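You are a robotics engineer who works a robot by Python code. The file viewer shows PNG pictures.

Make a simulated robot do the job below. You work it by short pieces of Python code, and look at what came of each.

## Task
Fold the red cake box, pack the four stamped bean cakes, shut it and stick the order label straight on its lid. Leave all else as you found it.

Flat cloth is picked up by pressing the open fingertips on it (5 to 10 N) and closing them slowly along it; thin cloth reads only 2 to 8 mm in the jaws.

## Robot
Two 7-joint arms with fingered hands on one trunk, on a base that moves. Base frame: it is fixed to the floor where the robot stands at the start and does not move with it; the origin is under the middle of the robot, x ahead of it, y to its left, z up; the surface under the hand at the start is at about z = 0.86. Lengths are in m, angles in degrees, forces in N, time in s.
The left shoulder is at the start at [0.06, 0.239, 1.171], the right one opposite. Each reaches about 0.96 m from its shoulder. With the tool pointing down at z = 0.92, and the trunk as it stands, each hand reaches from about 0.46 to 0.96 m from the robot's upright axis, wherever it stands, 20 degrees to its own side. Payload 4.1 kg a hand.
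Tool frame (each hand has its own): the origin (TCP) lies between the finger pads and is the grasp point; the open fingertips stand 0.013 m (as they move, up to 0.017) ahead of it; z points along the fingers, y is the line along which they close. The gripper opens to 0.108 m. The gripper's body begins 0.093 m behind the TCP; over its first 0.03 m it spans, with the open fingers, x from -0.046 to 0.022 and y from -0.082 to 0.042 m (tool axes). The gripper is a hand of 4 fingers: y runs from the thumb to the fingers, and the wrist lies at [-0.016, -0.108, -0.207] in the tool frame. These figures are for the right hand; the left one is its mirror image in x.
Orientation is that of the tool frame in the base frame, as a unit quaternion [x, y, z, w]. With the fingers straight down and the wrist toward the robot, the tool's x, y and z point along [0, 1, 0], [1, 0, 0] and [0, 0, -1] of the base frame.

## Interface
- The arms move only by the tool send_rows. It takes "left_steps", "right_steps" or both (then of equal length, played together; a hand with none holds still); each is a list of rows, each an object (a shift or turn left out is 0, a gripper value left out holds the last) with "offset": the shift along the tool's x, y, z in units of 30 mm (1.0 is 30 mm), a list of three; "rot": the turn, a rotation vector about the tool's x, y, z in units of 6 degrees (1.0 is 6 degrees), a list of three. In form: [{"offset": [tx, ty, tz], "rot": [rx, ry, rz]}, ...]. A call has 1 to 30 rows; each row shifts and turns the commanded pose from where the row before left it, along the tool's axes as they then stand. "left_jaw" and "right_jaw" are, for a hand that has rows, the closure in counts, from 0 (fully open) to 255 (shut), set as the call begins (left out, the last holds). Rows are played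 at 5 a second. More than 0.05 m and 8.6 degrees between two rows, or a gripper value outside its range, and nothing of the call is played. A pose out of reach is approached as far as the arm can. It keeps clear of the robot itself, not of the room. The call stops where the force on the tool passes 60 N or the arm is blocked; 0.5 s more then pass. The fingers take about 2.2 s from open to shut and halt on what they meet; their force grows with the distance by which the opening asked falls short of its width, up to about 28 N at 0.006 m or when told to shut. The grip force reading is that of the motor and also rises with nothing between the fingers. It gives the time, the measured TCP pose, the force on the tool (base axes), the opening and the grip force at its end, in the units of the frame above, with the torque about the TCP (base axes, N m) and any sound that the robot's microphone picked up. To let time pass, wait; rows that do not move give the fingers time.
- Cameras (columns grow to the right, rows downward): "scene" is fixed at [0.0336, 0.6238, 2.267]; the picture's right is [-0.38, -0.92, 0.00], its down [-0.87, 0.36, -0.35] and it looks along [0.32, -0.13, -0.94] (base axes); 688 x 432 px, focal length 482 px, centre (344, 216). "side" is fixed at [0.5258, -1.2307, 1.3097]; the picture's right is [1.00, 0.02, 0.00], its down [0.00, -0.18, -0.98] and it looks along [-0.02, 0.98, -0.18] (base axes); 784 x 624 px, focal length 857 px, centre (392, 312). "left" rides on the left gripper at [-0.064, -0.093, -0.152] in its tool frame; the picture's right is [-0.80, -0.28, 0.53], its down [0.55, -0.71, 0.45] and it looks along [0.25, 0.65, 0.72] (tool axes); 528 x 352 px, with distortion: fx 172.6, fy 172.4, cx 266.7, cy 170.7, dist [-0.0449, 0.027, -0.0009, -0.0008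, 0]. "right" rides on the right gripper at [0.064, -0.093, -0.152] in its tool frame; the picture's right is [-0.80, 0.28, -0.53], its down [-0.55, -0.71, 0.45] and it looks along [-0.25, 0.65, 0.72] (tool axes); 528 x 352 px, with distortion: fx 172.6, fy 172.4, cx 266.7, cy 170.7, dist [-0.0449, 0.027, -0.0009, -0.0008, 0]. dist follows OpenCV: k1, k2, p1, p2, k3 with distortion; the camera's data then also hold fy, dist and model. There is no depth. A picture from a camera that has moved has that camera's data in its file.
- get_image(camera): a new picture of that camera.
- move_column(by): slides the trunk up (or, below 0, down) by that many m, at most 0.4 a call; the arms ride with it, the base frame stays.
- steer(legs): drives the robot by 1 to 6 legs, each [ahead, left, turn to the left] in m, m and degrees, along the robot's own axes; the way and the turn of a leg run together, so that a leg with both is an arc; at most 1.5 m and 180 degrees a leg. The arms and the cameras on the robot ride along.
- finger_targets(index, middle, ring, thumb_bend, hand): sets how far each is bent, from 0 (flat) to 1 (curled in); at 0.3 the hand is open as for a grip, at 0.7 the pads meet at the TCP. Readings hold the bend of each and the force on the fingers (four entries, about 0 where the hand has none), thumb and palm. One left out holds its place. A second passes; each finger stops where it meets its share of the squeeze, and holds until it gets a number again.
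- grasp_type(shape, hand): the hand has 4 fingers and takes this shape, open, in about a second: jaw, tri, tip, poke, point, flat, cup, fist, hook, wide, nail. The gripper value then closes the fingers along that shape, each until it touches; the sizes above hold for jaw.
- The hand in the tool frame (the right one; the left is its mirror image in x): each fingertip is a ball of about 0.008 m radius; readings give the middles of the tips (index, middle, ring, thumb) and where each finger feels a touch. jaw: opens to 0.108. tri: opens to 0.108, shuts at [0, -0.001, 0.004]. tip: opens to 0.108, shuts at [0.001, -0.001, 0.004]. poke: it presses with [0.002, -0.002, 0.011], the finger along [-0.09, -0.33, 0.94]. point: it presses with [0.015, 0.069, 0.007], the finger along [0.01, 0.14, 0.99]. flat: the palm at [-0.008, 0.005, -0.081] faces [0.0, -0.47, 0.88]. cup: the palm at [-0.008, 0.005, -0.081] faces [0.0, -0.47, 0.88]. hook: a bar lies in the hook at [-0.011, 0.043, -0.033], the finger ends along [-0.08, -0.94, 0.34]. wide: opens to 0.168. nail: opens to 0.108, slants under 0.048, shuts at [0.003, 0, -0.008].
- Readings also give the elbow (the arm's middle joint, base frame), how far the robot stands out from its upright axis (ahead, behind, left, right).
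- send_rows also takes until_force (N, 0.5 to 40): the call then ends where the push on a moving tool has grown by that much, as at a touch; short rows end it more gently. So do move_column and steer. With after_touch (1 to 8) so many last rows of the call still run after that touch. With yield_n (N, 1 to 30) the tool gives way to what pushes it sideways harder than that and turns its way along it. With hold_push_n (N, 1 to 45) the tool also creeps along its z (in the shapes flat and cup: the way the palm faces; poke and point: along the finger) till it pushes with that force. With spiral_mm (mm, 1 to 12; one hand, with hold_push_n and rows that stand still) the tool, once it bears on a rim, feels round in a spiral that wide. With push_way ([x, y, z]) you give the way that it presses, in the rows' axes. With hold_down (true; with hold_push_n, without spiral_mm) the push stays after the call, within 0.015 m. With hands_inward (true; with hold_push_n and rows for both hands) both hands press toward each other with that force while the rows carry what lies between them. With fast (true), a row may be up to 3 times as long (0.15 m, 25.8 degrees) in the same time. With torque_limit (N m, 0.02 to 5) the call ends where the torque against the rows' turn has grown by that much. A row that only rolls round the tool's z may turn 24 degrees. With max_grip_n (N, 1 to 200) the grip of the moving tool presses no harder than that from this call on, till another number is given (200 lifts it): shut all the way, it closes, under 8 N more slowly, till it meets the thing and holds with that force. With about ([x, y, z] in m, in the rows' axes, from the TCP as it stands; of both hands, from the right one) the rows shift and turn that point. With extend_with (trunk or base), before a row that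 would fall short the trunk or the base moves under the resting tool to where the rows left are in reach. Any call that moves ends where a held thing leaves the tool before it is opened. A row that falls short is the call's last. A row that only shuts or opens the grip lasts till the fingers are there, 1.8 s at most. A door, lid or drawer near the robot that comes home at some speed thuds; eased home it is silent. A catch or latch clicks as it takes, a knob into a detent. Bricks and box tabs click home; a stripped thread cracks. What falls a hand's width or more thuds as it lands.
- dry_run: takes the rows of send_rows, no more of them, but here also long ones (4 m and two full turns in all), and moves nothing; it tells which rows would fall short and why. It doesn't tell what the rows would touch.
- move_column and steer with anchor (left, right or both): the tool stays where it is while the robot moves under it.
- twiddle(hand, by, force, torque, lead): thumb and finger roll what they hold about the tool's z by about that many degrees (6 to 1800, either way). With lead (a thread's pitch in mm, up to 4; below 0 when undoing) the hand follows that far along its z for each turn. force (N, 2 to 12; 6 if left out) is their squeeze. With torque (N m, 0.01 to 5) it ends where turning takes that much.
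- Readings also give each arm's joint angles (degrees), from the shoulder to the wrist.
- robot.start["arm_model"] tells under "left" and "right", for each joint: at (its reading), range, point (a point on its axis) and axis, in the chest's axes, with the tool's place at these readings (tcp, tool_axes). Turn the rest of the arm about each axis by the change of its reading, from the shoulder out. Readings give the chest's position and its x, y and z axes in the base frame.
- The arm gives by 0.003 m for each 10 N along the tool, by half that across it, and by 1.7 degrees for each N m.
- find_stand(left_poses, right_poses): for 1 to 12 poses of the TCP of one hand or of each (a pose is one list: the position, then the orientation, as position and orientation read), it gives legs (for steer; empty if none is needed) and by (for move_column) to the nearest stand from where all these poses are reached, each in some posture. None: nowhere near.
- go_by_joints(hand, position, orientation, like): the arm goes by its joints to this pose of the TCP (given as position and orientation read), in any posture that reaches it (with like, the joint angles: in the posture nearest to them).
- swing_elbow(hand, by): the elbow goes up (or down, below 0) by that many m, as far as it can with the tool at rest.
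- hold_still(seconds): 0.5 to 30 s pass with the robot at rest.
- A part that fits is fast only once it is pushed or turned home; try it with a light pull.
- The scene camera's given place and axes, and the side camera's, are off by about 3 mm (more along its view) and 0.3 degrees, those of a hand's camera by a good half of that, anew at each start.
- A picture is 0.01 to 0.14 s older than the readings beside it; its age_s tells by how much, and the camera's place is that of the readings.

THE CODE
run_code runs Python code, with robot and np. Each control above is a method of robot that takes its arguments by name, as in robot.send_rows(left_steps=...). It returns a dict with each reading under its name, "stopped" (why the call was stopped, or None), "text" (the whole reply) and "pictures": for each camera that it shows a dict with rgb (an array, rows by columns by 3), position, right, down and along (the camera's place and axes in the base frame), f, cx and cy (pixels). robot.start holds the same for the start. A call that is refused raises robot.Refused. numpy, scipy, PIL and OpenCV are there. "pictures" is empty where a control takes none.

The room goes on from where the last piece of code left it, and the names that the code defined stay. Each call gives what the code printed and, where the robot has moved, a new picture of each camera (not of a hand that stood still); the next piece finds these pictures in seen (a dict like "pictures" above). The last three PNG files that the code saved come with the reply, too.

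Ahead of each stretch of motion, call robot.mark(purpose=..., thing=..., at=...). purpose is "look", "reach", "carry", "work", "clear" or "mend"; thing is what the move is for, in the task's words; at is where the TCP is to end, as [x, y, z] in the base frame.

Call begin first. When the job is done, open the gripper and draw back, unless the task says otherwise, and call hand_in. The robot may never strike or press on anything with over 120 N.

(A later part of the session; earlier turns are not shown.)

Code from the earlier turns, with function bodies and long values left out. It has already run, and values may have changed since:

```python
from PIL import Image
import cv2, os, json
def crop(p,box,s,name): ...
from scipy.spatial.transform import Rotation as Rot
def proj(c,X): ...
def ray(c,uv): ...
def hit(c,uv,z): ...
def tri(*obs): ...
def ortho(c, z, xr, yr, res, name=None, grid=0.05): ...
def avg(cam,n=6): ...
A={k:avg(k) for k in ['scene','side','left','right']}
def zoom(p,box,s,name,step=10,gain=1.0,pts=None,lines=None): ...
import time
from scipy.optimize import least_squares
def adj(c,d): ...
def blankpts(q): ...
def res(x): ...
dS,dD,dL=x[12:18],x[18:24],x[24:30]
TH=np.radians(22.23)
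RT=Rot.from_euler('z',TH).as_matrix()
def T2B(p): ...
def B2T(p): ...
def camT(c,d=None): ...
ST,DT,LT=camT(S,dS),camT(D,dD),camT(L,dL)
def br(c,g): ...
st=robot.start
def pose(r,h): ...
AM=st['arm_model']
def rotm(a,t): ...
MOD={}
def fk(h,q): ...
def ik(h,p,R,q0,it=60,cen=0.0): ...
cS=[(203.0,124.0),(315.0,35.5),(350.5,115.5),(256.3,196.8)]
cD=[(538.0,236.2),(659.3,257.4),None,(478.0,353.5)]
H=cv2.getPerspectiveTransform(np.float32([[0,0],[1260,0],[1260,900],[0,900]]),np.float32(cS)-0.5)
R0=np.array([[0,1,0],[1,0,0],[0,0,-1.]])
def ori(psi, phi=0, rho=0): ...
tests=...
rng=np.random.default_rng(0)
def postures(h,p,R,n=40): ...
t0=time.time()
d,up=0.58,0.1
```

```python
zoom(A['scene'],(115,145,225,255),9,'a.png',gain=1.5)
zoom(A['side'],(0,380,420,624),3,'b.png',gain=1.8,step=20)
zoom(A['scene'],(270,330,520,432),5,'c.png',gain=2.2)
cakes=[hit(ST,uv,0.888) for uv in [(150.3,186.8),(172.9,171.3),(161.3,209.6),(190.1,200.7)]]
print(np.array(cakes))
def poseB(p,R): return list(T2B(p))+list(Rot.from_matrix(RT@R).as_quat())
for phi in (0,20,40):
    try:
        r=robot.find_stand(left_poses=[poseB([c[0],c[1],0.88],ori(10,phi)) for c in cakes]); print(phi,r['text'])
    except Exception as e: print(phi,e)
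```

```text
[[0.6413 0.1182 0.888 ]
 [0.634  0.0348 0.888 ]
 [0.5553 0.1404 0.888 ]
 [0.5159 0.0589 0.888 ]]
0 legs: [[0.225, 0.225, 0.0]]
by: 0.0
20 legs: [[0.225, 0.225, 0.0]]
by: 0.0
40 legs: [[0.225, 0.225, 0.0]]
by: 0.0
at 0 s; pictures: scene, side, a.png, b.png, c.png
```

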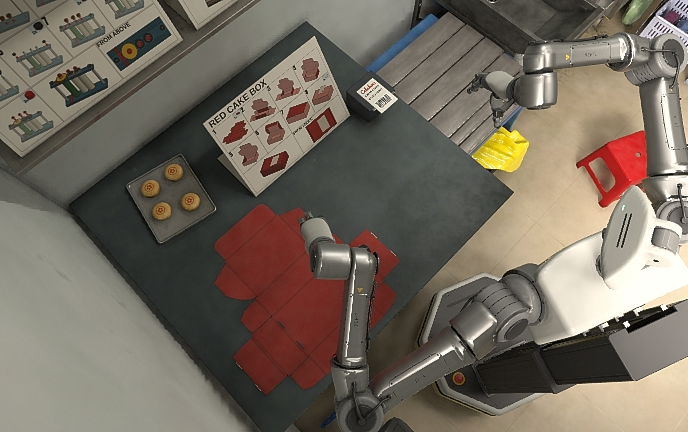

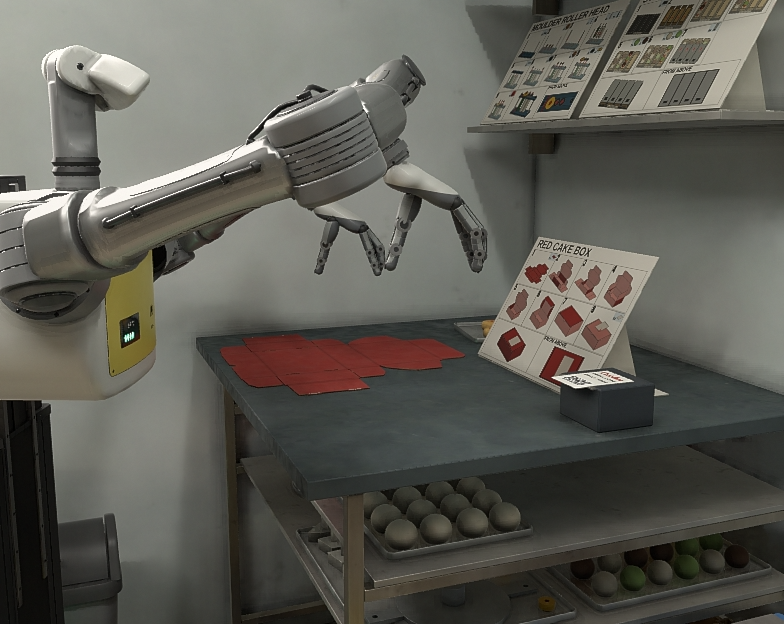

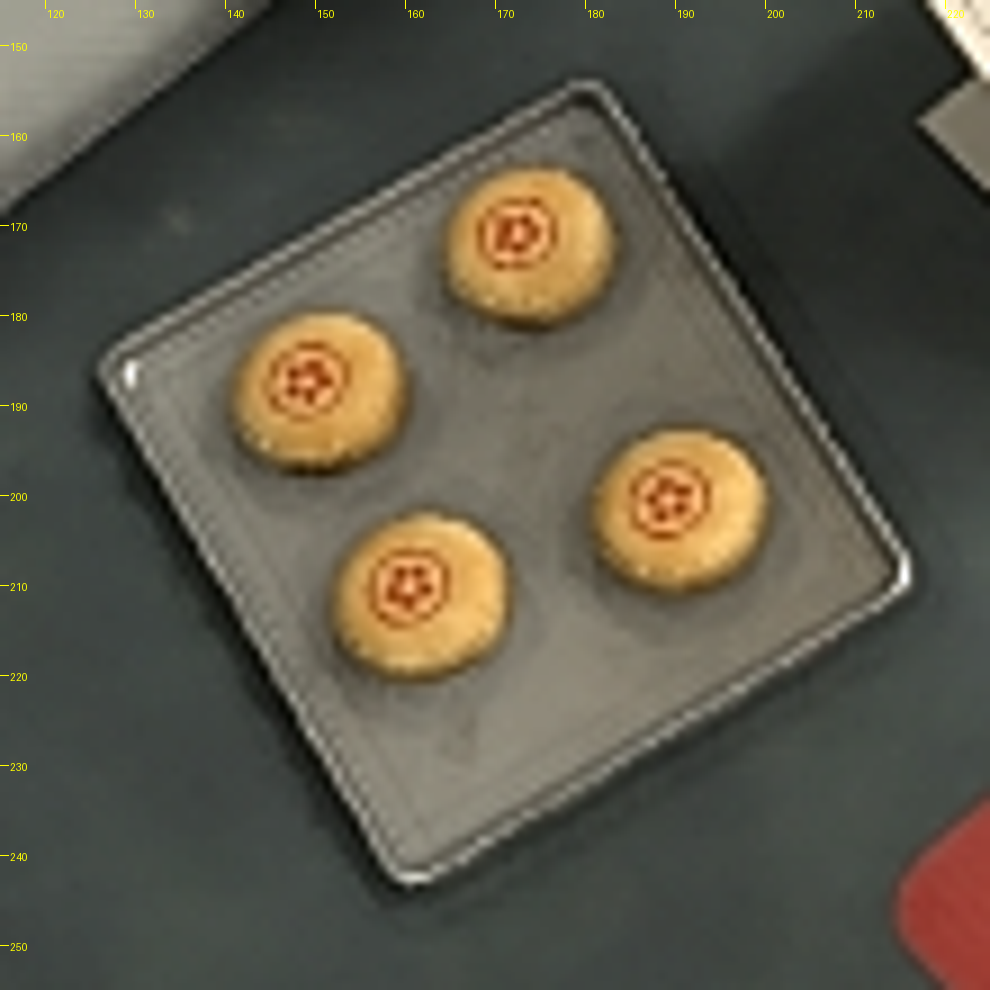

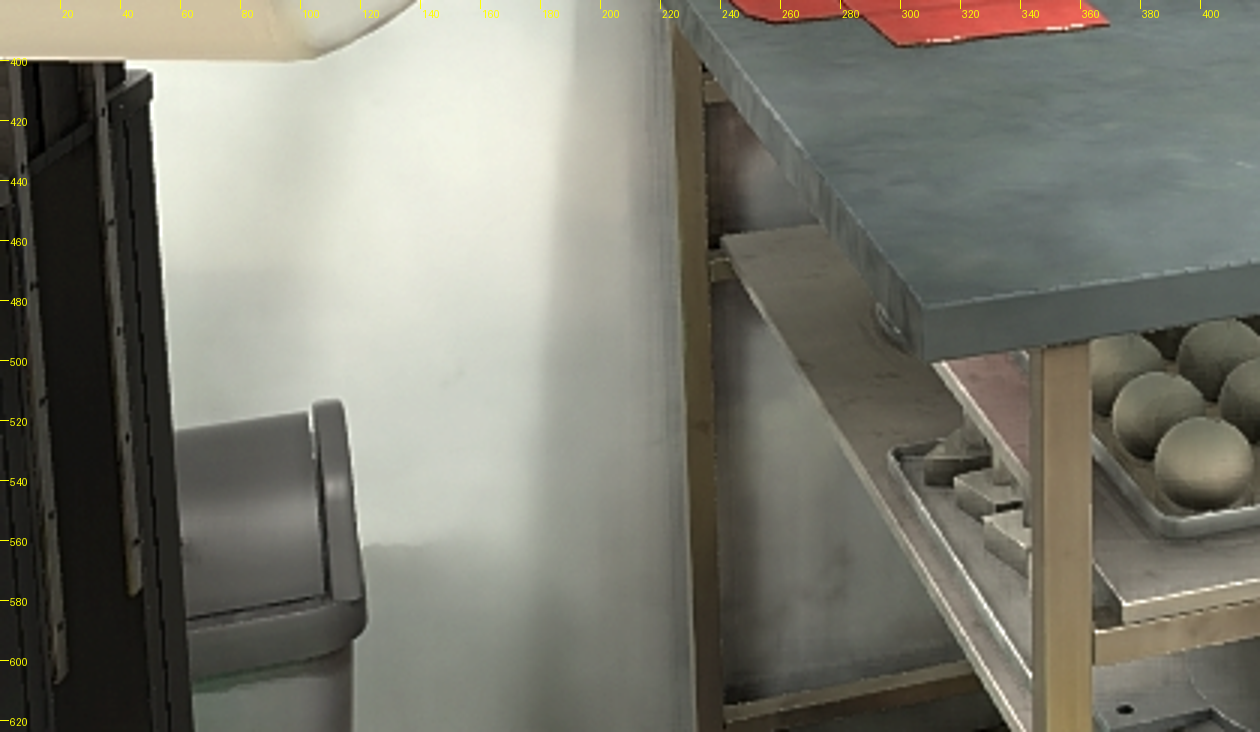

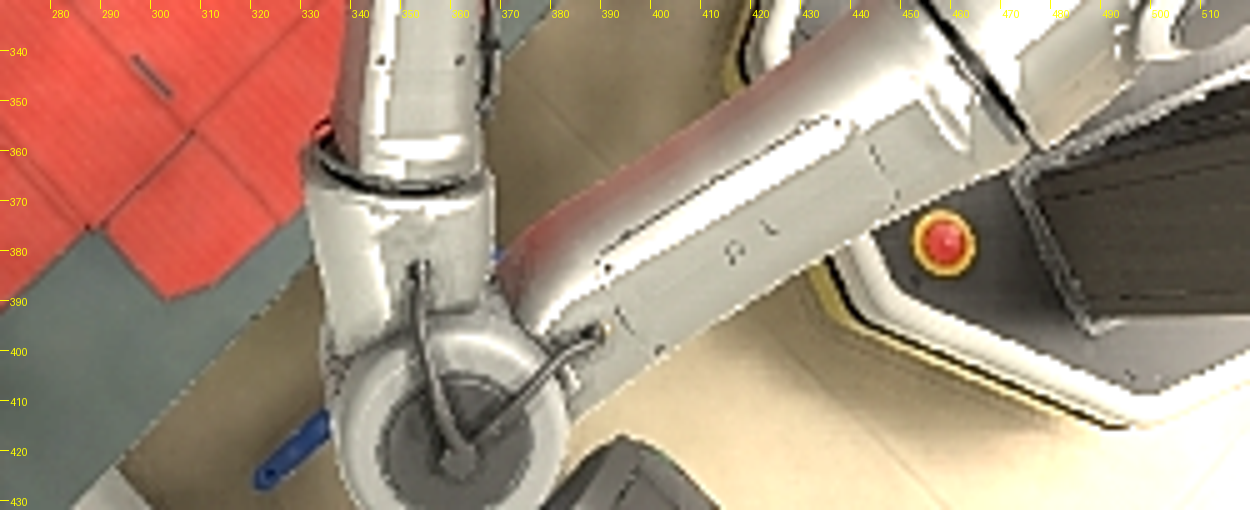

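```python
from scipy.spatial.transform import Slerp
LAST=dict(st)
def upd(r,show=True):
    for k,v in r.items():
        if k not in('pictures',): LAST[k]=v
    if show: info(r)
    return r
def cur(h):
    p,R=pose(LAST,h); return B2T(p),RT.T@R
def ang(R):
    # psi, phi, rho of ori()
    M=R
    best=least_squares(lambda a:(ori(*a)-M).ravel(),[np.degrees(np.arctan2(R[1,1],R[0,1])),0,0]); return best.x.round(1)
def tips(h):
    p,R=cur(h); return p+np.array(LAST[h+'_fingertips'])@R.T
def info(r=None,hs=('left','right')):
    if r is not None:
        print('t',r.get('time_s'),'stopped:',r.get('stopped'))
        known=('time_s','left_','right_','trunk travel','robot x','stands out','chest ')
        for l in r['text'].split('\n'):
            if l.strip() and not l.startswith(known): print('  >',l)
    for h in hs:
        p,R=cur(h)
        print(h[0],'p',p.round(4),'ang',ang(R),'F',(np.array(LAST[h+'_wrist_force'])@RT).round(1),'w',LAST[h+'_width'],'ff',LAST[h+'_finger forces'],'q',np.round(LAST[h+'_joint angles']).astype(int),'elb',B2T(LAST[h+'_elbow']).round(2))
def torows(h,poses,start=None):
    p,R=start if start is not None else cur(h); out=[]
    for p2,R2 in poses:
        out.append({'offset':[float(a) for a in R.T@(np.array(p2)-p)/0.03],'rot':[float(a) for a in Rot.from_matrix(R.T@R2).as_rotvec(degrees=True)/6]})
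        p,R=np.array(p2,float),R2
    return out
def path(h,wps,v=0.035,w=7.0,n=None,rnd=0.03,start=None,ease=True):
    # smooth path through waypoints (p,R), corners rounded
    W=[start if start is not None else cur(h)]+[(np.array(p,float),R) for p,R in wps]
    ds=[max(np.linalg.norm(b[0]-a[0])/v,np.degrees(Rot.from_matrix(a[1].T@b[1]).magnitude())/w,1e-3) for a,b in zip(W,W[1:])]
    s=np.r_[0,np.cumsum(ds)]; sl=Slerp(s,Rot.from_matrix([a[1] for a in W])); Pp=np.array([a[0] for a in W])
    def at(t): return np.array([np.interp(t,s,Pp[:,i]) for i in range(3)])
    def pos(t):
        for i in range(1,len(W)-1):
            b=min(rnd/v,ds[i-1]/2,ds[i]/2)
            if b>0 and abs(t-s[i])<b:
                a=(t-s[i]+b)/(2*b); return (1-a)**2*at(s[i]-b)+2*a*(1-a)*Pp[i]+a*a*at(s[i]+b)
        return at(t)
    if n is None: n=int(np.ceil(s[-1]))+(1 if ease and s[-1]>2 else 0)
    wt=np.ones(n)
    if ease and n>3: wt[0]=wt[-1]=0.5
    ts=np.cumsum(wt)/wt.sum()*s[-1]; ts[-1]=s[-1]
    return [(pos(t),sl(min(t,s[-1])).as_matrix()) for t in ts]
def mkargs(left=None,right=None,starts={}):
    a={}; n=max(len(left or []),len(right or []))
    for h,P_ in (('left',left),('right',right)):
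        if P_: a[h+'_steps']=torows(h,list(P_)+[P_[-1]]*(n-len(P_)),starts.get(h))
    return a
def send(left=None,right=None,show=True,starts={},**kw):
    return upd(robot.send_rows(**mkargs(left,right,starts),**kw),show)
def dry(left=None,right=None):
    r=robot.dry_run(**mkargs(left,right)); print('DRY',r['text']); return r
def mark(purpose,thing,p): robot.mark(purpose=purpose,thing=thing,at=[float(a) for a in T2B(p).round(3)])
def cam(name,n=1):
    p=avg(name,n); d={'scene':dS,'side':dD}.get(name)
    return camT(p,d)
def jawc(w): return int(round(255*(1-w/0.108)))
mark('reach','red cake box',[-0.24,-0.42,0.96])
r=upd(robot.grasp_type(shape='nail',hand='right'))
print(r['right_fingertips'],r['right_bend'])
p,R=cur('right')
r=send(right=path('right',[(p+RT.T@np.array([-0.01,-0.04,-0.04]),R)],n=7),right_jaw=jawc(0.04))
print(r['right_fingertips'],r['right_bend'])
c=cam('side',4); p,R=cur('right'); u,v=proj(c,p).astype(int)
zoom(c,(u-60,v-85,u+60,v+25),9,'a.png',gain=1.6,pts=list(tips('right'))+[p])
c2=cam('right',3); zoom(c2,(220,130,360,270),7,'b.png',gain=1.8,pts=list(tips('right')))
```

```text
t 0.9 stopped: None
l p [ 0.0804 -0.1057  1.0719] ang [-22.2  -0.2  -0.2] F [-0.1 -0.2  0.1] w 0.1075 ff [0.0, 0.0, 0.0, 0.0, 0.0, 0.1] q [-27  76  52 133  83 -84  26] elb [-0.27  0.11  1.11]
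r p [ 0.0281 -0.6629  1.1563] ang [-22.2  -0.2   0. ] F [-0.7 -0.1 -0.5] w 0.1001 ff [0.0, 0.1, 0.0, 0.1, 0.1, 0.0] q [ 102   43  -62  101 -106   97 -102] elb [-0.22 -0.94  1.32]
[[0.0004, 0.0607, 0.0032], [-0.0101, -0.0042, -0.0462], [-0.0287, -0.009, -0.0565], [-0.0067, -0.0609, 0.0019]] [0.31, 0.9, 0.93, 0.31]
t 3.6 stopped: None
  > right joints allow a turn about the tool's z of: [320.0, -50.0]
l p [ 0.0804 -0.1057  1.0719] ang [-22.2  -0.2  -0.2] F [ 0.2  0.4 -0.6] w 0.1075 ff [0.0, 0.0, 0.0, 0.1, 0.1, 0.0] q [-27  76  52 133  83 -84  26] elb [-0.27  0.11  1.11]
r p [ 0.0025 -0.6944  1.1157] ang [-22.2  -0.2   0. ] F [0.7 0.1 0.7] w 0.0401 ff [0.0, 0.1, 0.1, 0.0, 0.1, 0.1] q [  97   48  -62  109 -108   95 -100] elb [-0.24 -0.97  1.29]
[[0.001, 0.0275, -0.0084], [-0.0098, -0.004, -0.0507], [-0.0267, -0.0077, -0.0597], [-0.0008, -0.0279, -0.0084]] [0.62, 0.93, 0.95, 0.3]
at 4 s; pictures: scene, right, side, a.png, b.png
```

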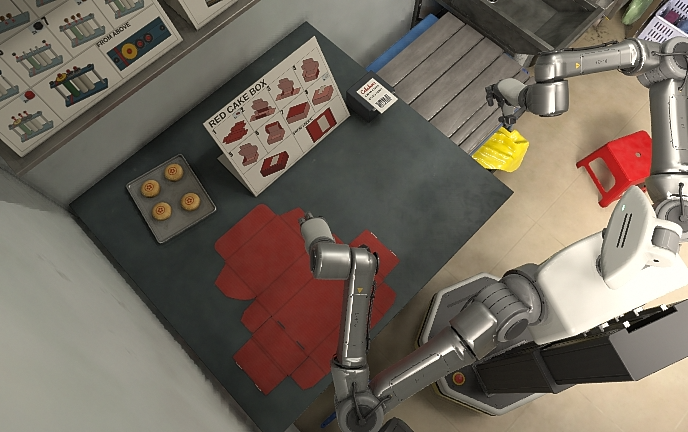

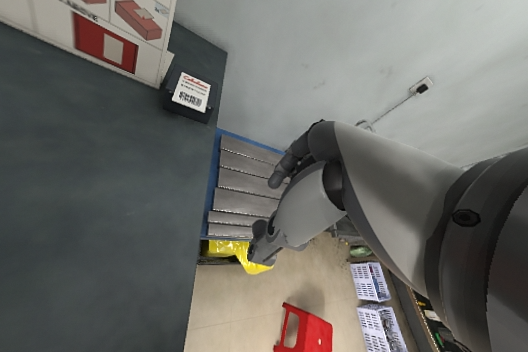

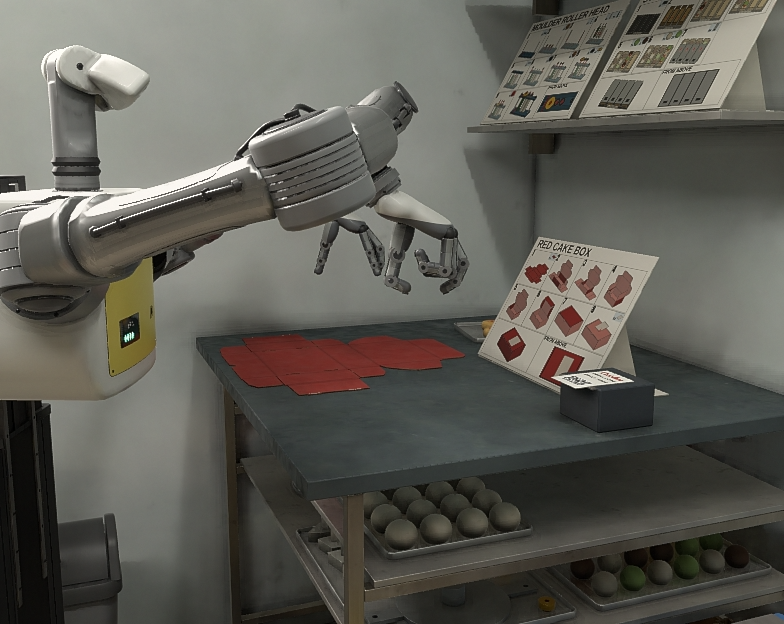

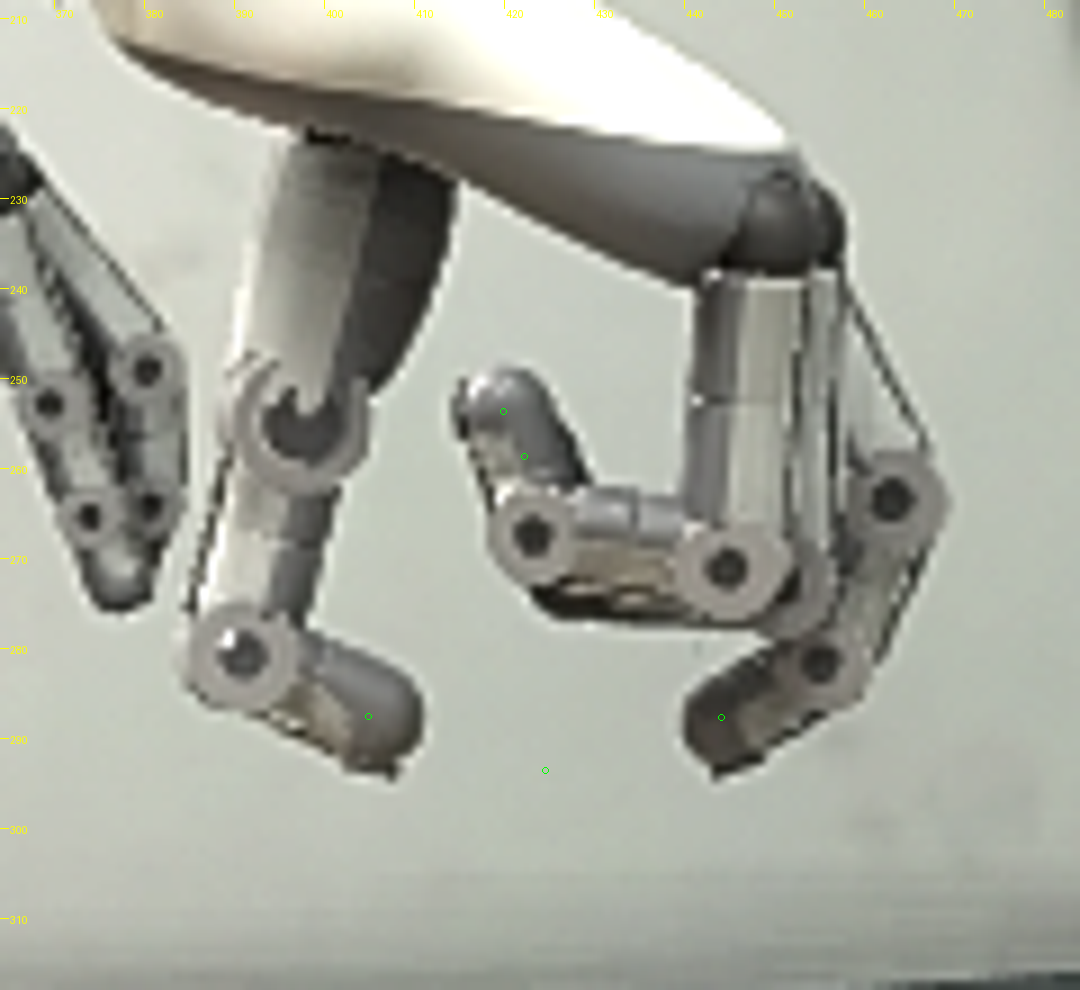

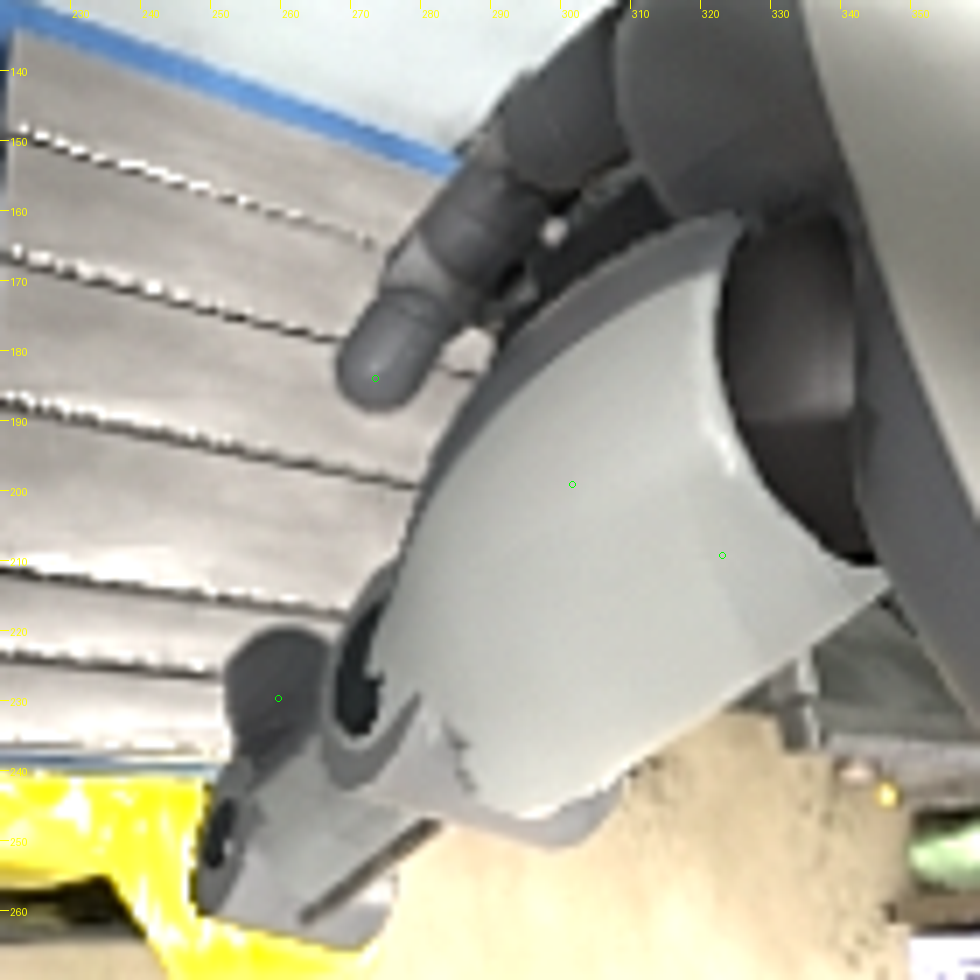

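```python
def stand():
    x,y,hd=LAST['robot x, y, heading']; return B2T([x,y,0])[:2],hd-np.degrees(TH)
def leg(uv,hd):
    p,h0=stand(); th=np.radians(hd-h0); d=rotm([0,0,1],-np.radians(h0))[:2,:2]@(np.array(uv)-p)
    M=np.eye(2) if abs(th)<1e-4 else np.array([[np.sin(th),-(1-np.cos(th))],[1-np.cos(th),np.sin(th)]])/th
    a=np.linalg.solve(M,d); return [float(a[0]),float(a[1]),float(hd-h0)]
lg=leg((-0.67,-0.39),0); print(lg)
mark('reach','red cake box',[-0.01,0.03,0.87])
r=upd(robot.steer(legs=[lg])); print(stand(),LAST['chest position'],LAST['stands out'])
```

```text
[-0.1888523593203425, 0.028225328563630303, 22.330000000000002]
t 5.8 stopped: None
l p [-0.2692  0.149   1.0713] ang [ 0.1 -0.1 -0.1] F [-0.4  0.3  0.1] w 0.1078 ff [0.0, 0.0, 0.0, 0.1, 0.0, 0.0] q [-27  76  52 133  83 -84  26] elb [-0.67  0.22  1.11]
r p [-0.1189 -0.4255  1.115 ] ang [ 0.1 -0.1 -0.1] F [ 0.5 -0.3 -0.6] w 0.0401 ff [0.0, 0.0, 0.0, 0.0, 0.1, 0.1] q [  97   48  -62  109 -108   94 -100] elb [-0.24 -0.78  1.3 ]
(array([-0.6726, -0.3934]), np.float64(0.07000000000000028)) [-0.183, -0.0067, 1.1681] [0.618, 0.289, 0.685, 0.447]
at 6 s; pictures: scene, right, left, side
```

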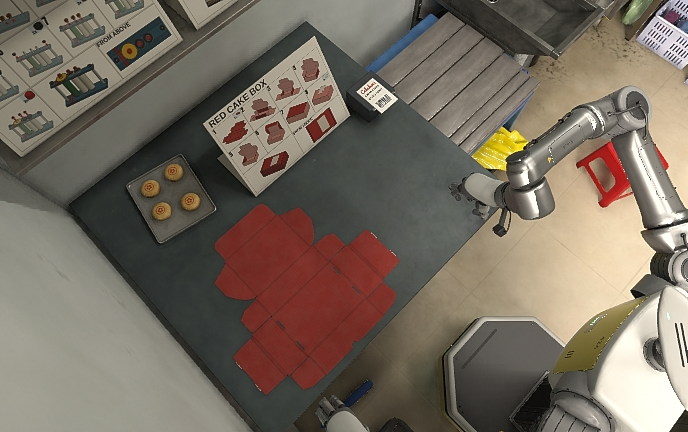

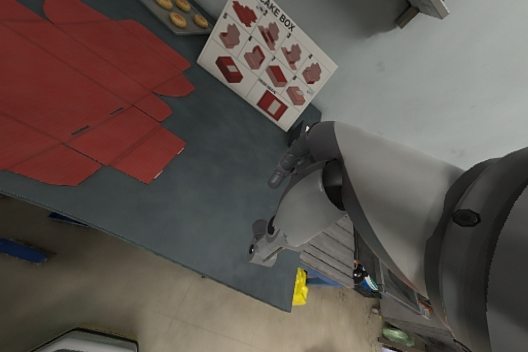

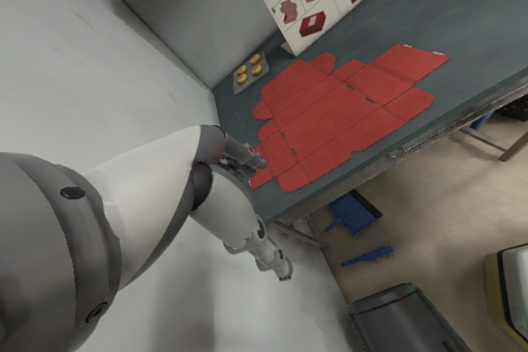

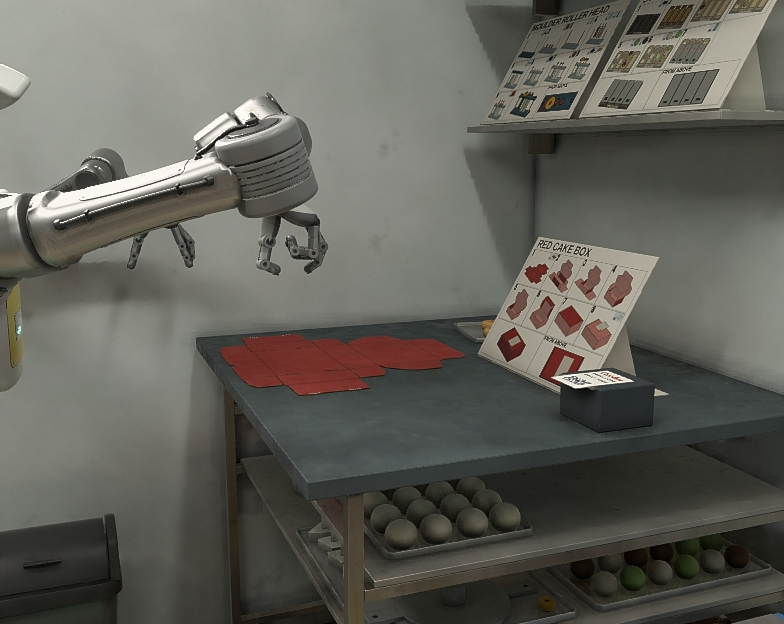

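```python
B={k:avg(k,4) for k in ['scene','side','left','right']}
S2,D2,L2,R2=camT(B['scene'],dS),camT(B['side'],dD),camT(B['left'],dL),camT(B['right'])
zoom(L2,(250,60,528,352),4,'a.png',gain=1.8,step=20)
ortho(br(S2,1.6),0.861,(-0.2,0.4),(-0.3,0.3),0.0005,'b.png',grid=0.02)
ortho(br(R2,1.6),0.861,(-0.2,0.45),(-0.72,0.2),0.0007,'c.png',grid=0.02)
```

```text
at 6 s; pictures: a.png, b.png, c.png
```

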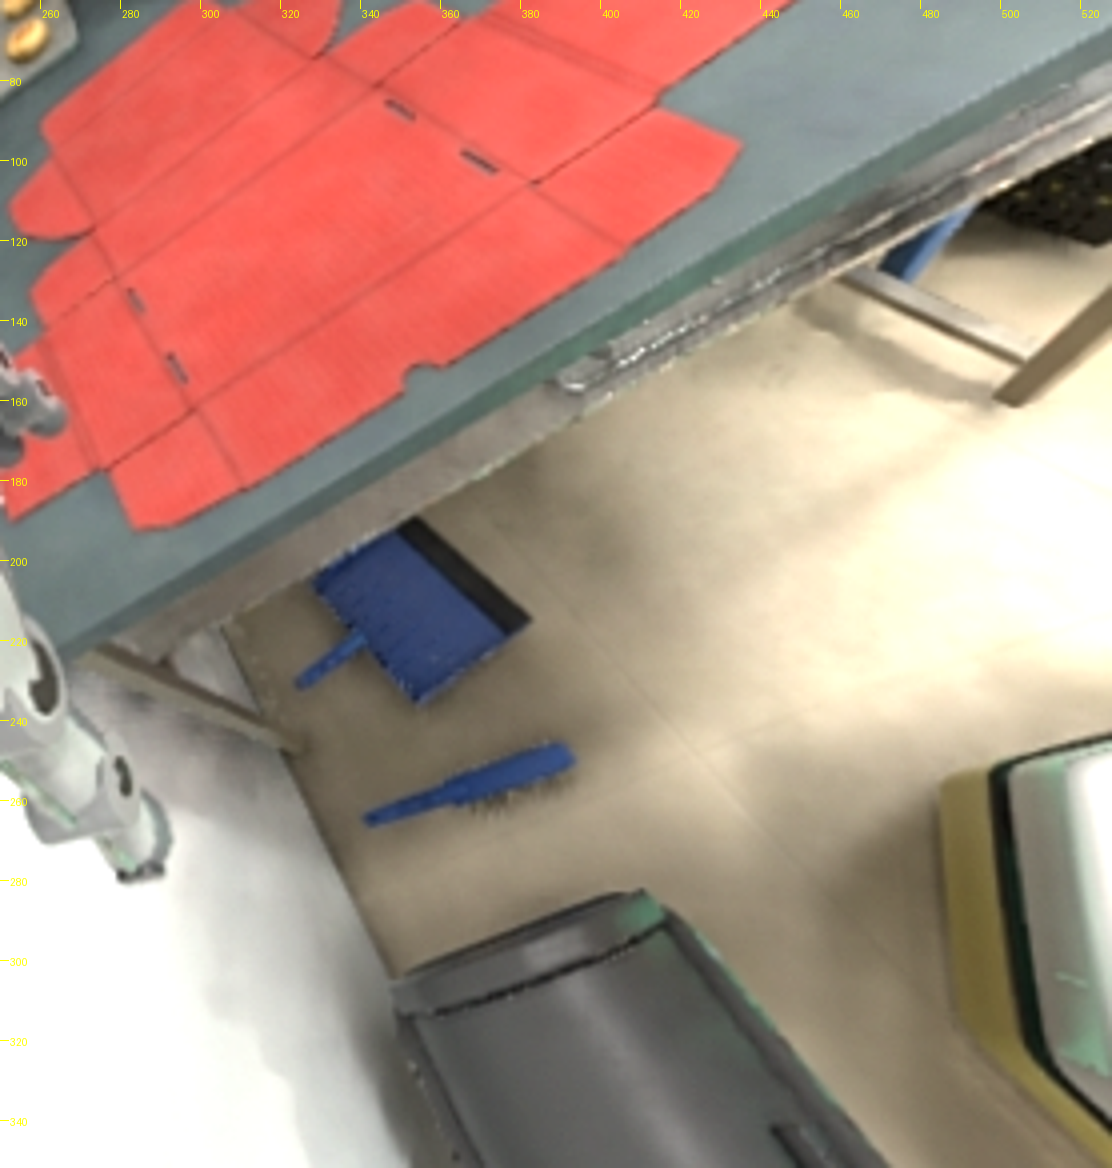

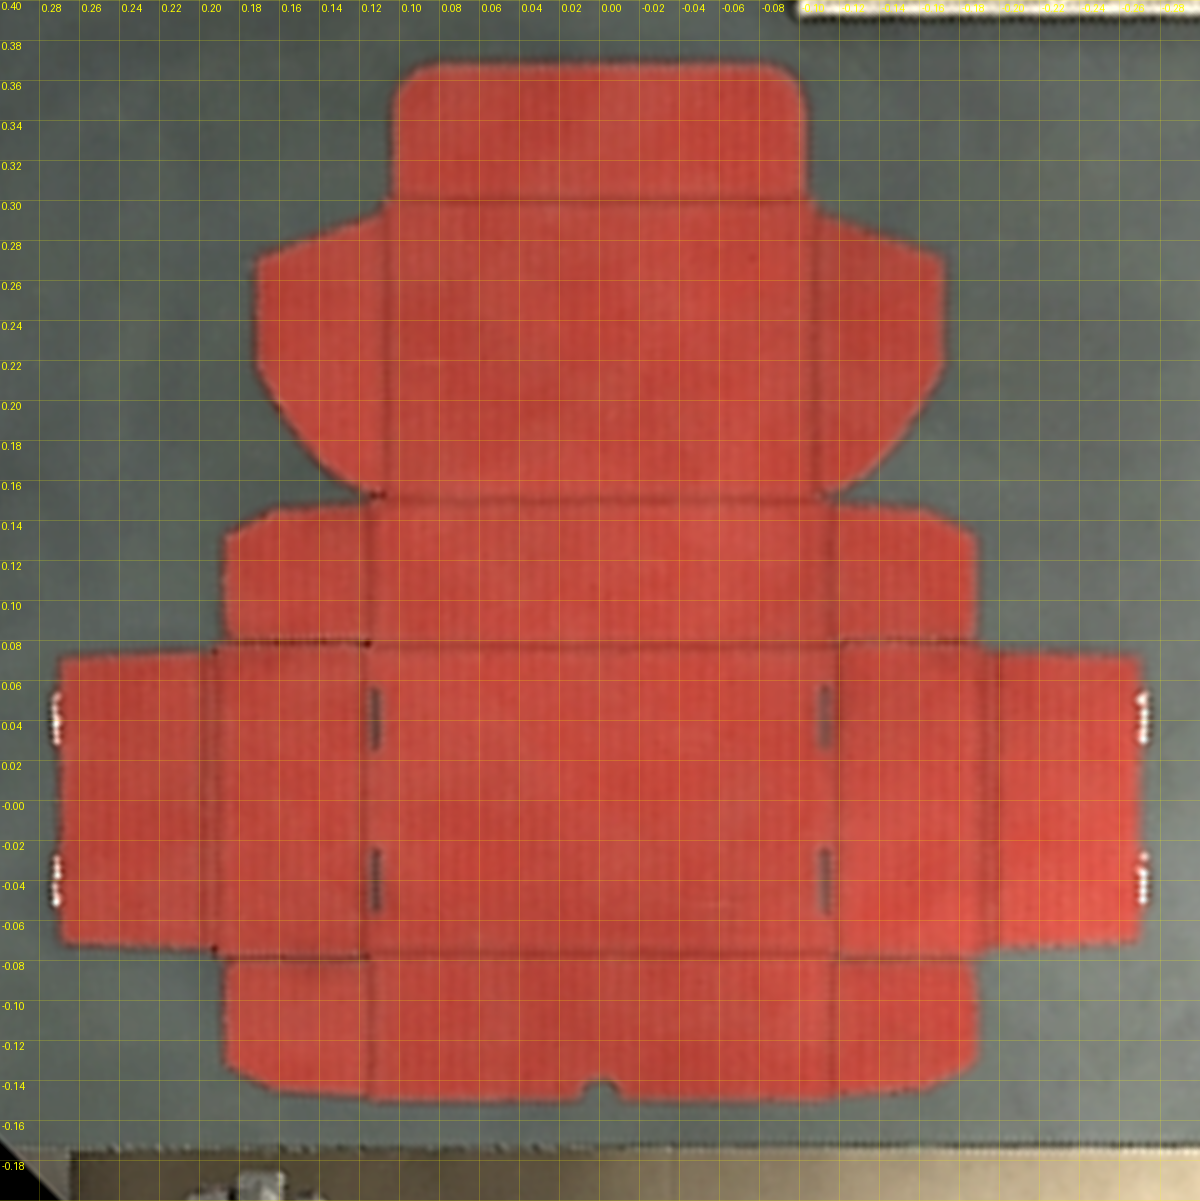

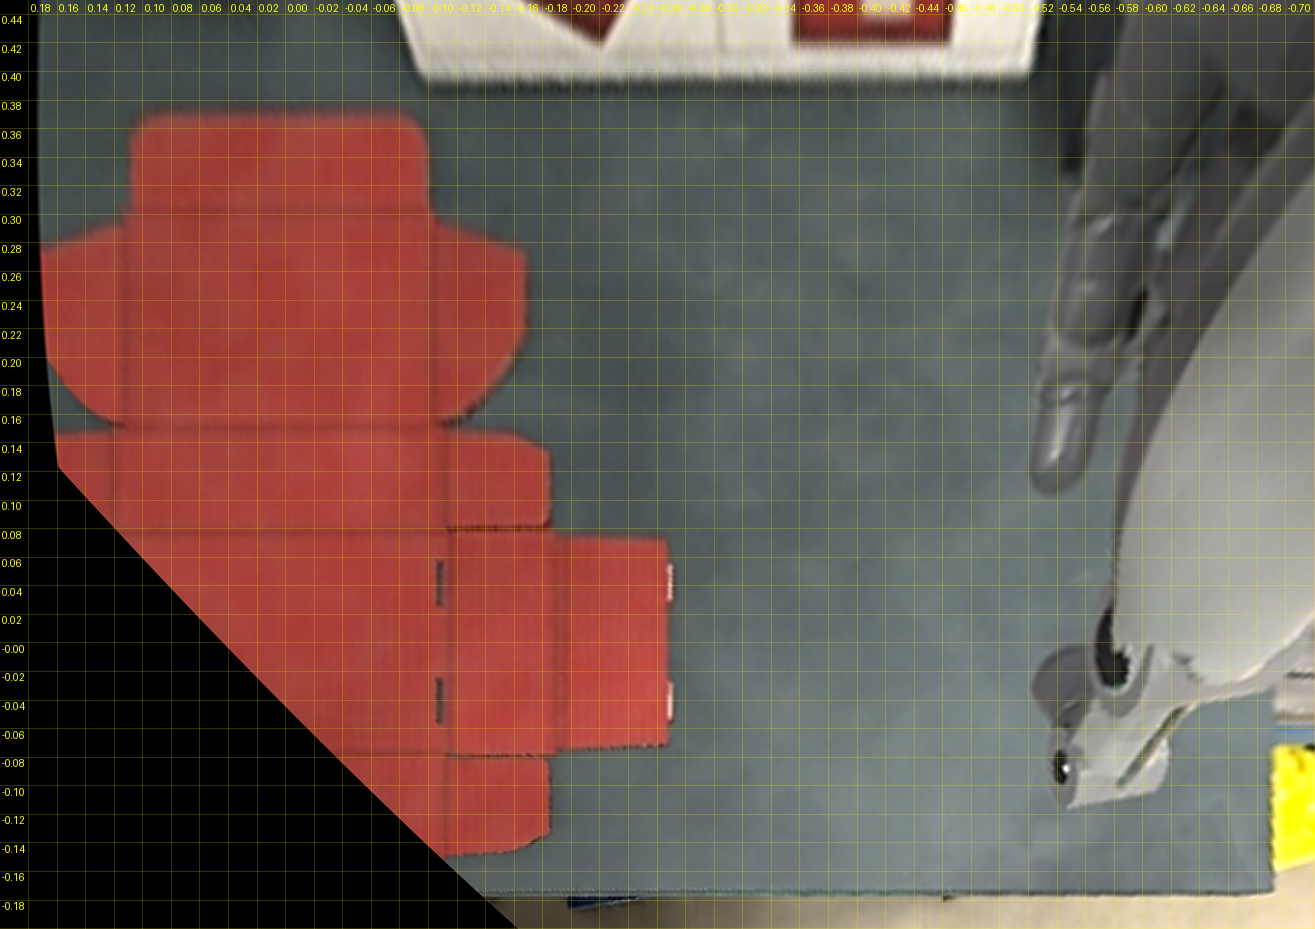

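```python
def chest():
    return B2T(LAST['chest position']),RT.T@np.array(LAST['chest axes']).T
def fkT(h,q):
    c,Rc=chest(); p,R,pts,axs=fk(h,q); return c+Rc@p,Rc@R,c+pts@Rc.T
def ikT(h,p,R,q0=None,it=60,cen=0.0):
    c,Rc=chest(); q,e,pts=ik(h,Rc.T@(np.array(p)-c),Rc.T@R,LAST[h+'_joint angles'] if q0 is None else q0,it,cen); return q,e,c+pts@Rc.T
print(LAST['chest axes'],fkT('right',LAST['right_joint angles'])[0],cur('right')[0])
pr,Rr=np.array([-0.22,-0.46,0.99]),ori(35,15)
qr,e,pts=ikT('right',pr,Rr,[45,45,-60,120,50,-80,50]); print(qr,e,pts[3])
q0=np.array(LAST['right_joint angles'])
for t in np.linspace(0,1,9):
    p,R,pts=fkT('right',q0+(qr-q0)*t); print(p.round(3),pts[5].round(2),pts[3].round(2))
P_=path('left',[((-0.06,0.08,0.98),ori(-45)),((0.015,0.02,0.90),ori(-60))])
dry(left=P_)
q=LAST['left_joint angles']
for p,R in P_:
    q,e,pts=ikT('left',p,R,q); print(q.round(0),round(e,4),pts[3].round(2))
```

```text
[[0.9252, 0.3794, -0.003], [-0.3794, 0.9252, -0.0016], [0.0022, 0.0026, 1.0]] [-0.1223 -0.4299  1.1167] [-0.1189 -0.4255  1.115 ]
[  19.0857  -23.      -18.7215  144.       -8.1193 -115.      -16.863 ] 0.03519140456682513 [-0.4712 -0.4679  0.8454]
[-0.122 -0.43   1.117] [-0.23 -0.45  1.32] [-0.24 -0.78  1.3 ]
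[-0.254 -0.275  1.103] [-0.26 -0.42  1.29] [-0.21 -0.74  1.22]
[-0.381 -0.205  1.202] [-0.29 -0.41  1.26] [-0.21 -0.71  1.14]
[-0.411 -0.229  1.35 ] [-0.32 -0.42  1.25] [-0.22 -0.67  1.06]
[-0.326 -0.314  1.443] [-0.33 -0.43  1.24] [-0.25 -0.64  0.99]
[-0.192 -0.405  1.413] [-0.33 -0.46  1.23] [-0.29 -0.6   0.93]
[-0.101 -0.458  1.276] [-0.32 -0.49  1.21] [-0.35 -0.56  0.88]
[-0.106 -0.464  1.104] [-0.32 -0.51  1.18] [-0.41 -0.51  0.85]
[-0.198 -0.443  0.972] [-0.33 -0.54  1.14] [-0.47 -0.47  0.85]
DRY every row is in reach
left fingertips at the last pose, as now bent (base frame): [[0.333, 0.587, 0.898], [0.346, 0.602, 0.898], [0.357, 0.616, 0.902], [0.247, 0.675, 0.9]]
[-25.  77.  48. 131.  83. -81.  23.] 0.0 [-0.66  0.22  1.12]
[-22.  81.  41. 127.  85. -75.  18.] 0.0 [-0.64  0.22  1.13]
[-17.  84.  32. 123.  88. -69.  12.] 0.0 [-0.62  0.23  1.15]
[-10.  89.  21. 119.  92. -63.   5.] 0.0 [-0.6   0.23  1.17]
[  2.  92.   5. 115.  97. -59.  -3.] 0.0 [-0.56  0.23  1.19]
[ 17.  88.  -8. 110.  98. -62. -11.] 0.0 [-0.53  0.22  1.17]
[ 26.  82. -14. 104.  98. -67. -18.] 0.0 [-0.49  0.21  1.14]
[ 32.  76. -18.  98.  98. -71. -25.] 0.0 [-0.46  0.2   1.12]
[ 36.  72. -21.  94.  96. -72. -29.] 0.0 [-0.43  0.18  1.1 ]
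[ 39.  67. -23.  90.  95. -73. -34.] 0.0 [-0.4   0.17  1.09]
[ 42.  63. -26.  84.  95. -75. -39.] 0.0 [-0.38  0.15  1.07]
[ 44.  61. -27.  81.  94. -75. -42.] 0.0 [-0.37  0.14  1.07]
at 6 s; pictures: scene, side
```

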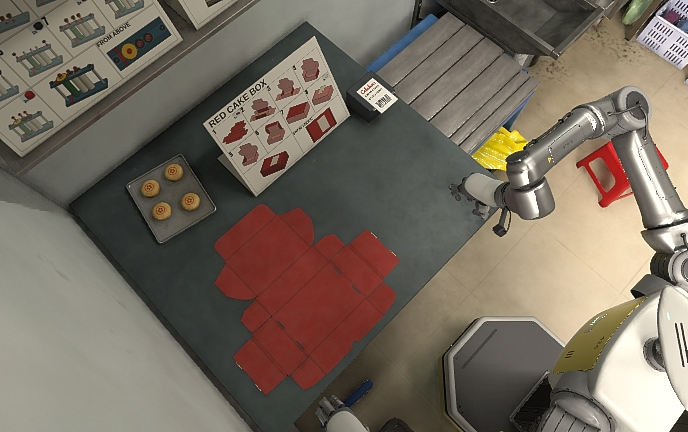

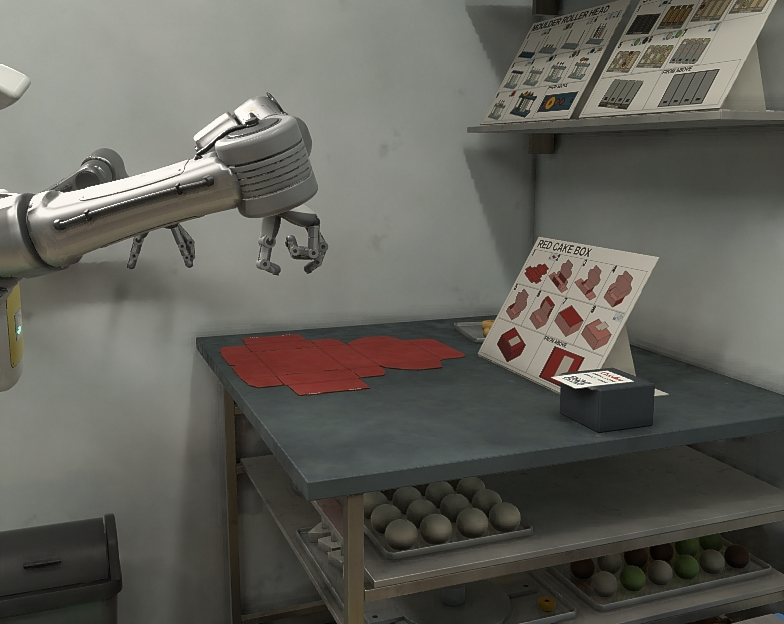

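```python
def scan(h,prob,R,up,n=24):
    o=postures(h,np.array(prob)-[0,0,1.168+up],R,n); s=1 if h=='left' else -1; out=[]
    for sg in (1,-1):
        oo=[a for a in o if a[1][5]*sg>0 and a[2][1]*s>0.26]
        out.append('%2d %s'%(oo[0][0],oo[0][1].round(0).astype(int)) if oo else '--')
    return ' | '.join(out)
for up in (0,0.12):
    for psi in (0,25,50,75):
        for phi in (0,20):
            print(up,psi,phi,scan('right',(0.48,-0.02,0.865),ori(psi,phi),up))
```

```text
0 0 0 22 [  84   37  -86  122 -133   88  -73] |  8 [  60   34  -81  135   27 -105  105]
0 0 20  1 [  19   13  -37  138  162  102 -142] | 15 [  18   10  -58  128  -31 -100   53]
0 25 0 20 [  65   43  -67  124 -137   79 -112] |  9 [ 37  28 -57 135  20 -99  57]
0 25 20 -- |  8 [  9  10 -45 135 -11 -83  25]
0 50 0 22 [  57   46  -58  118 -125   65 -149] | 14 [ 103   45 -130  130    7  -34  108]
0 50 20  9 [  66   56  -78  129 -155   42 -117] | 11 [  64   56 -100  133   -9  -43   87]
0 75 0  5 [  44   38  -42  109 -111   73  167] | 19 [ 100   49 -126  125   18  -14   74]
0 75 20 21 [  30   41  -35  111 -102   54  151] | 23 [  72   59 -105  120  -17   -6   88]
0.12 0 0  7 [  54   32  -73  116 -157   92  -92] | 21 [ 53  33 -93 123  13 -93 107]
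0.12 0 20  4 [  18   22  -51  126  159   88 -123] | 30 [  3  10 -56 114 -40 -76  58]
0.12 25 0  9 [  41   36  -59  116 -154   76 -128] | 23 [ 13  13 -47 121   0 -86  31]
0.12 25 20 -- | 23 [ 10  26 -59 121 -19 -61  49]
0.12 50 0 23 [  74   43  -96  111 -141   41 -122] | 22 [ 13  14 -40 121  20 -83   3]
0.12 50 20  4 [  92   31 -130  125  159   57  -51] | 25 [ 39  48 -86 118 -14 -36  73]
0.12 75 0 15 [  35   35  -47  101 -117   62  157] | 26 [  71   46 -108  118   30  -26   45]
0.12 75 20 40 [ 54  51 -96 104 -40   1  98] | 34 [ 53  52 -96 110  -7  -6  64]
at 6 s; pictures: none, as the robot has not moved
```

```python
mark('reach','red cake box',[-0.2,-0.50,1.0])
r=upd(robot.move_column(by=0.10),False)
pr,Rr=np.array([-0.20,-0.50,1.0]),ori(50,15)
qr,e,pts=ikT('right',pr,Rr,[45,50,-86,122,0,-45,73]); print(qr,e,pts[3])
q0=np.array(LAST['right_joint angles'])
for t in np.linspace(0,1,7):
    p,R,pts=fkT('right',q0+(qr-q0)*t); print(p.round(3),pts[5].round(2),pts[3].round(2))
def gbj(h,p,R,like):
    pb=poseB(p,R); return upd(robot.go_by_joints(hand=h,position=[float(a) for a in pb[:3]],orientation=[float(a) for a in pb[3:]],like=[float(a) for a in like]))
if e<1e-3: r=gbj('right',pr,Rr,qr)
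```

```text
[ 56.0404  72.372  -86.3014 142.8151  10.9575 -38.6595  66.6507] 2.9916087543169095e-08 [-0.3775 -0.953   1.2342]
[-0.123 -0.429  1.215] [-0.23 -0.44  1.42] [-0.24 -0.78  1.39]
[-0.214 -0.37   1.172] [-0.24 -0.48  1.38] [-0.25 -0.81  1.36]
[-0.274 -0.332  1.193] [-0.24 -0.51  1.34] [-0.26 -0.84  1.32]
[-0.263 -0.324  1.224] [-0.25 -0.54  1.3 ] [-0.28 -0.88  1.29]
[-0.209 -0.353  1.202] [-0.26 -0.57  1.26] [-0.31 -0.9   1.27]
[-0.173 -0.415  1.116] [-0.27 -0.6   1.22] [-0.34 -0.93  1.25]
[-0.2 -0.5  1. ] [-0.29 -0.63  1.17] [-0.38 -0.95  1.23]
t 10.9 stopped: None
l p [-0.2685  0.1482  1.1715] ang [ 0.1 -0.1 -0.1] F [-0.1 -0.4  0.8] w 0.1078 ff [0.0, 0.0, 0.0, 0.1, 0.0, 0.0] q [-27  76  52 133  83 -84  26] elb [-0.67  0.22  1.21]
r p [-0.2001 -0.5008  1.0002] ang [50.2 14.9  0.3] F [ 1.2  0.2 -0.1] w 0.0401 ff [0.1, 0.1, 0.1, 0.0, 0.1, 0.0] q [ 55  73 -86 143  11 -38  66] elb [-0.38 -0.95  1.24]
at 11 s; pictures: scene, right, left, side
```

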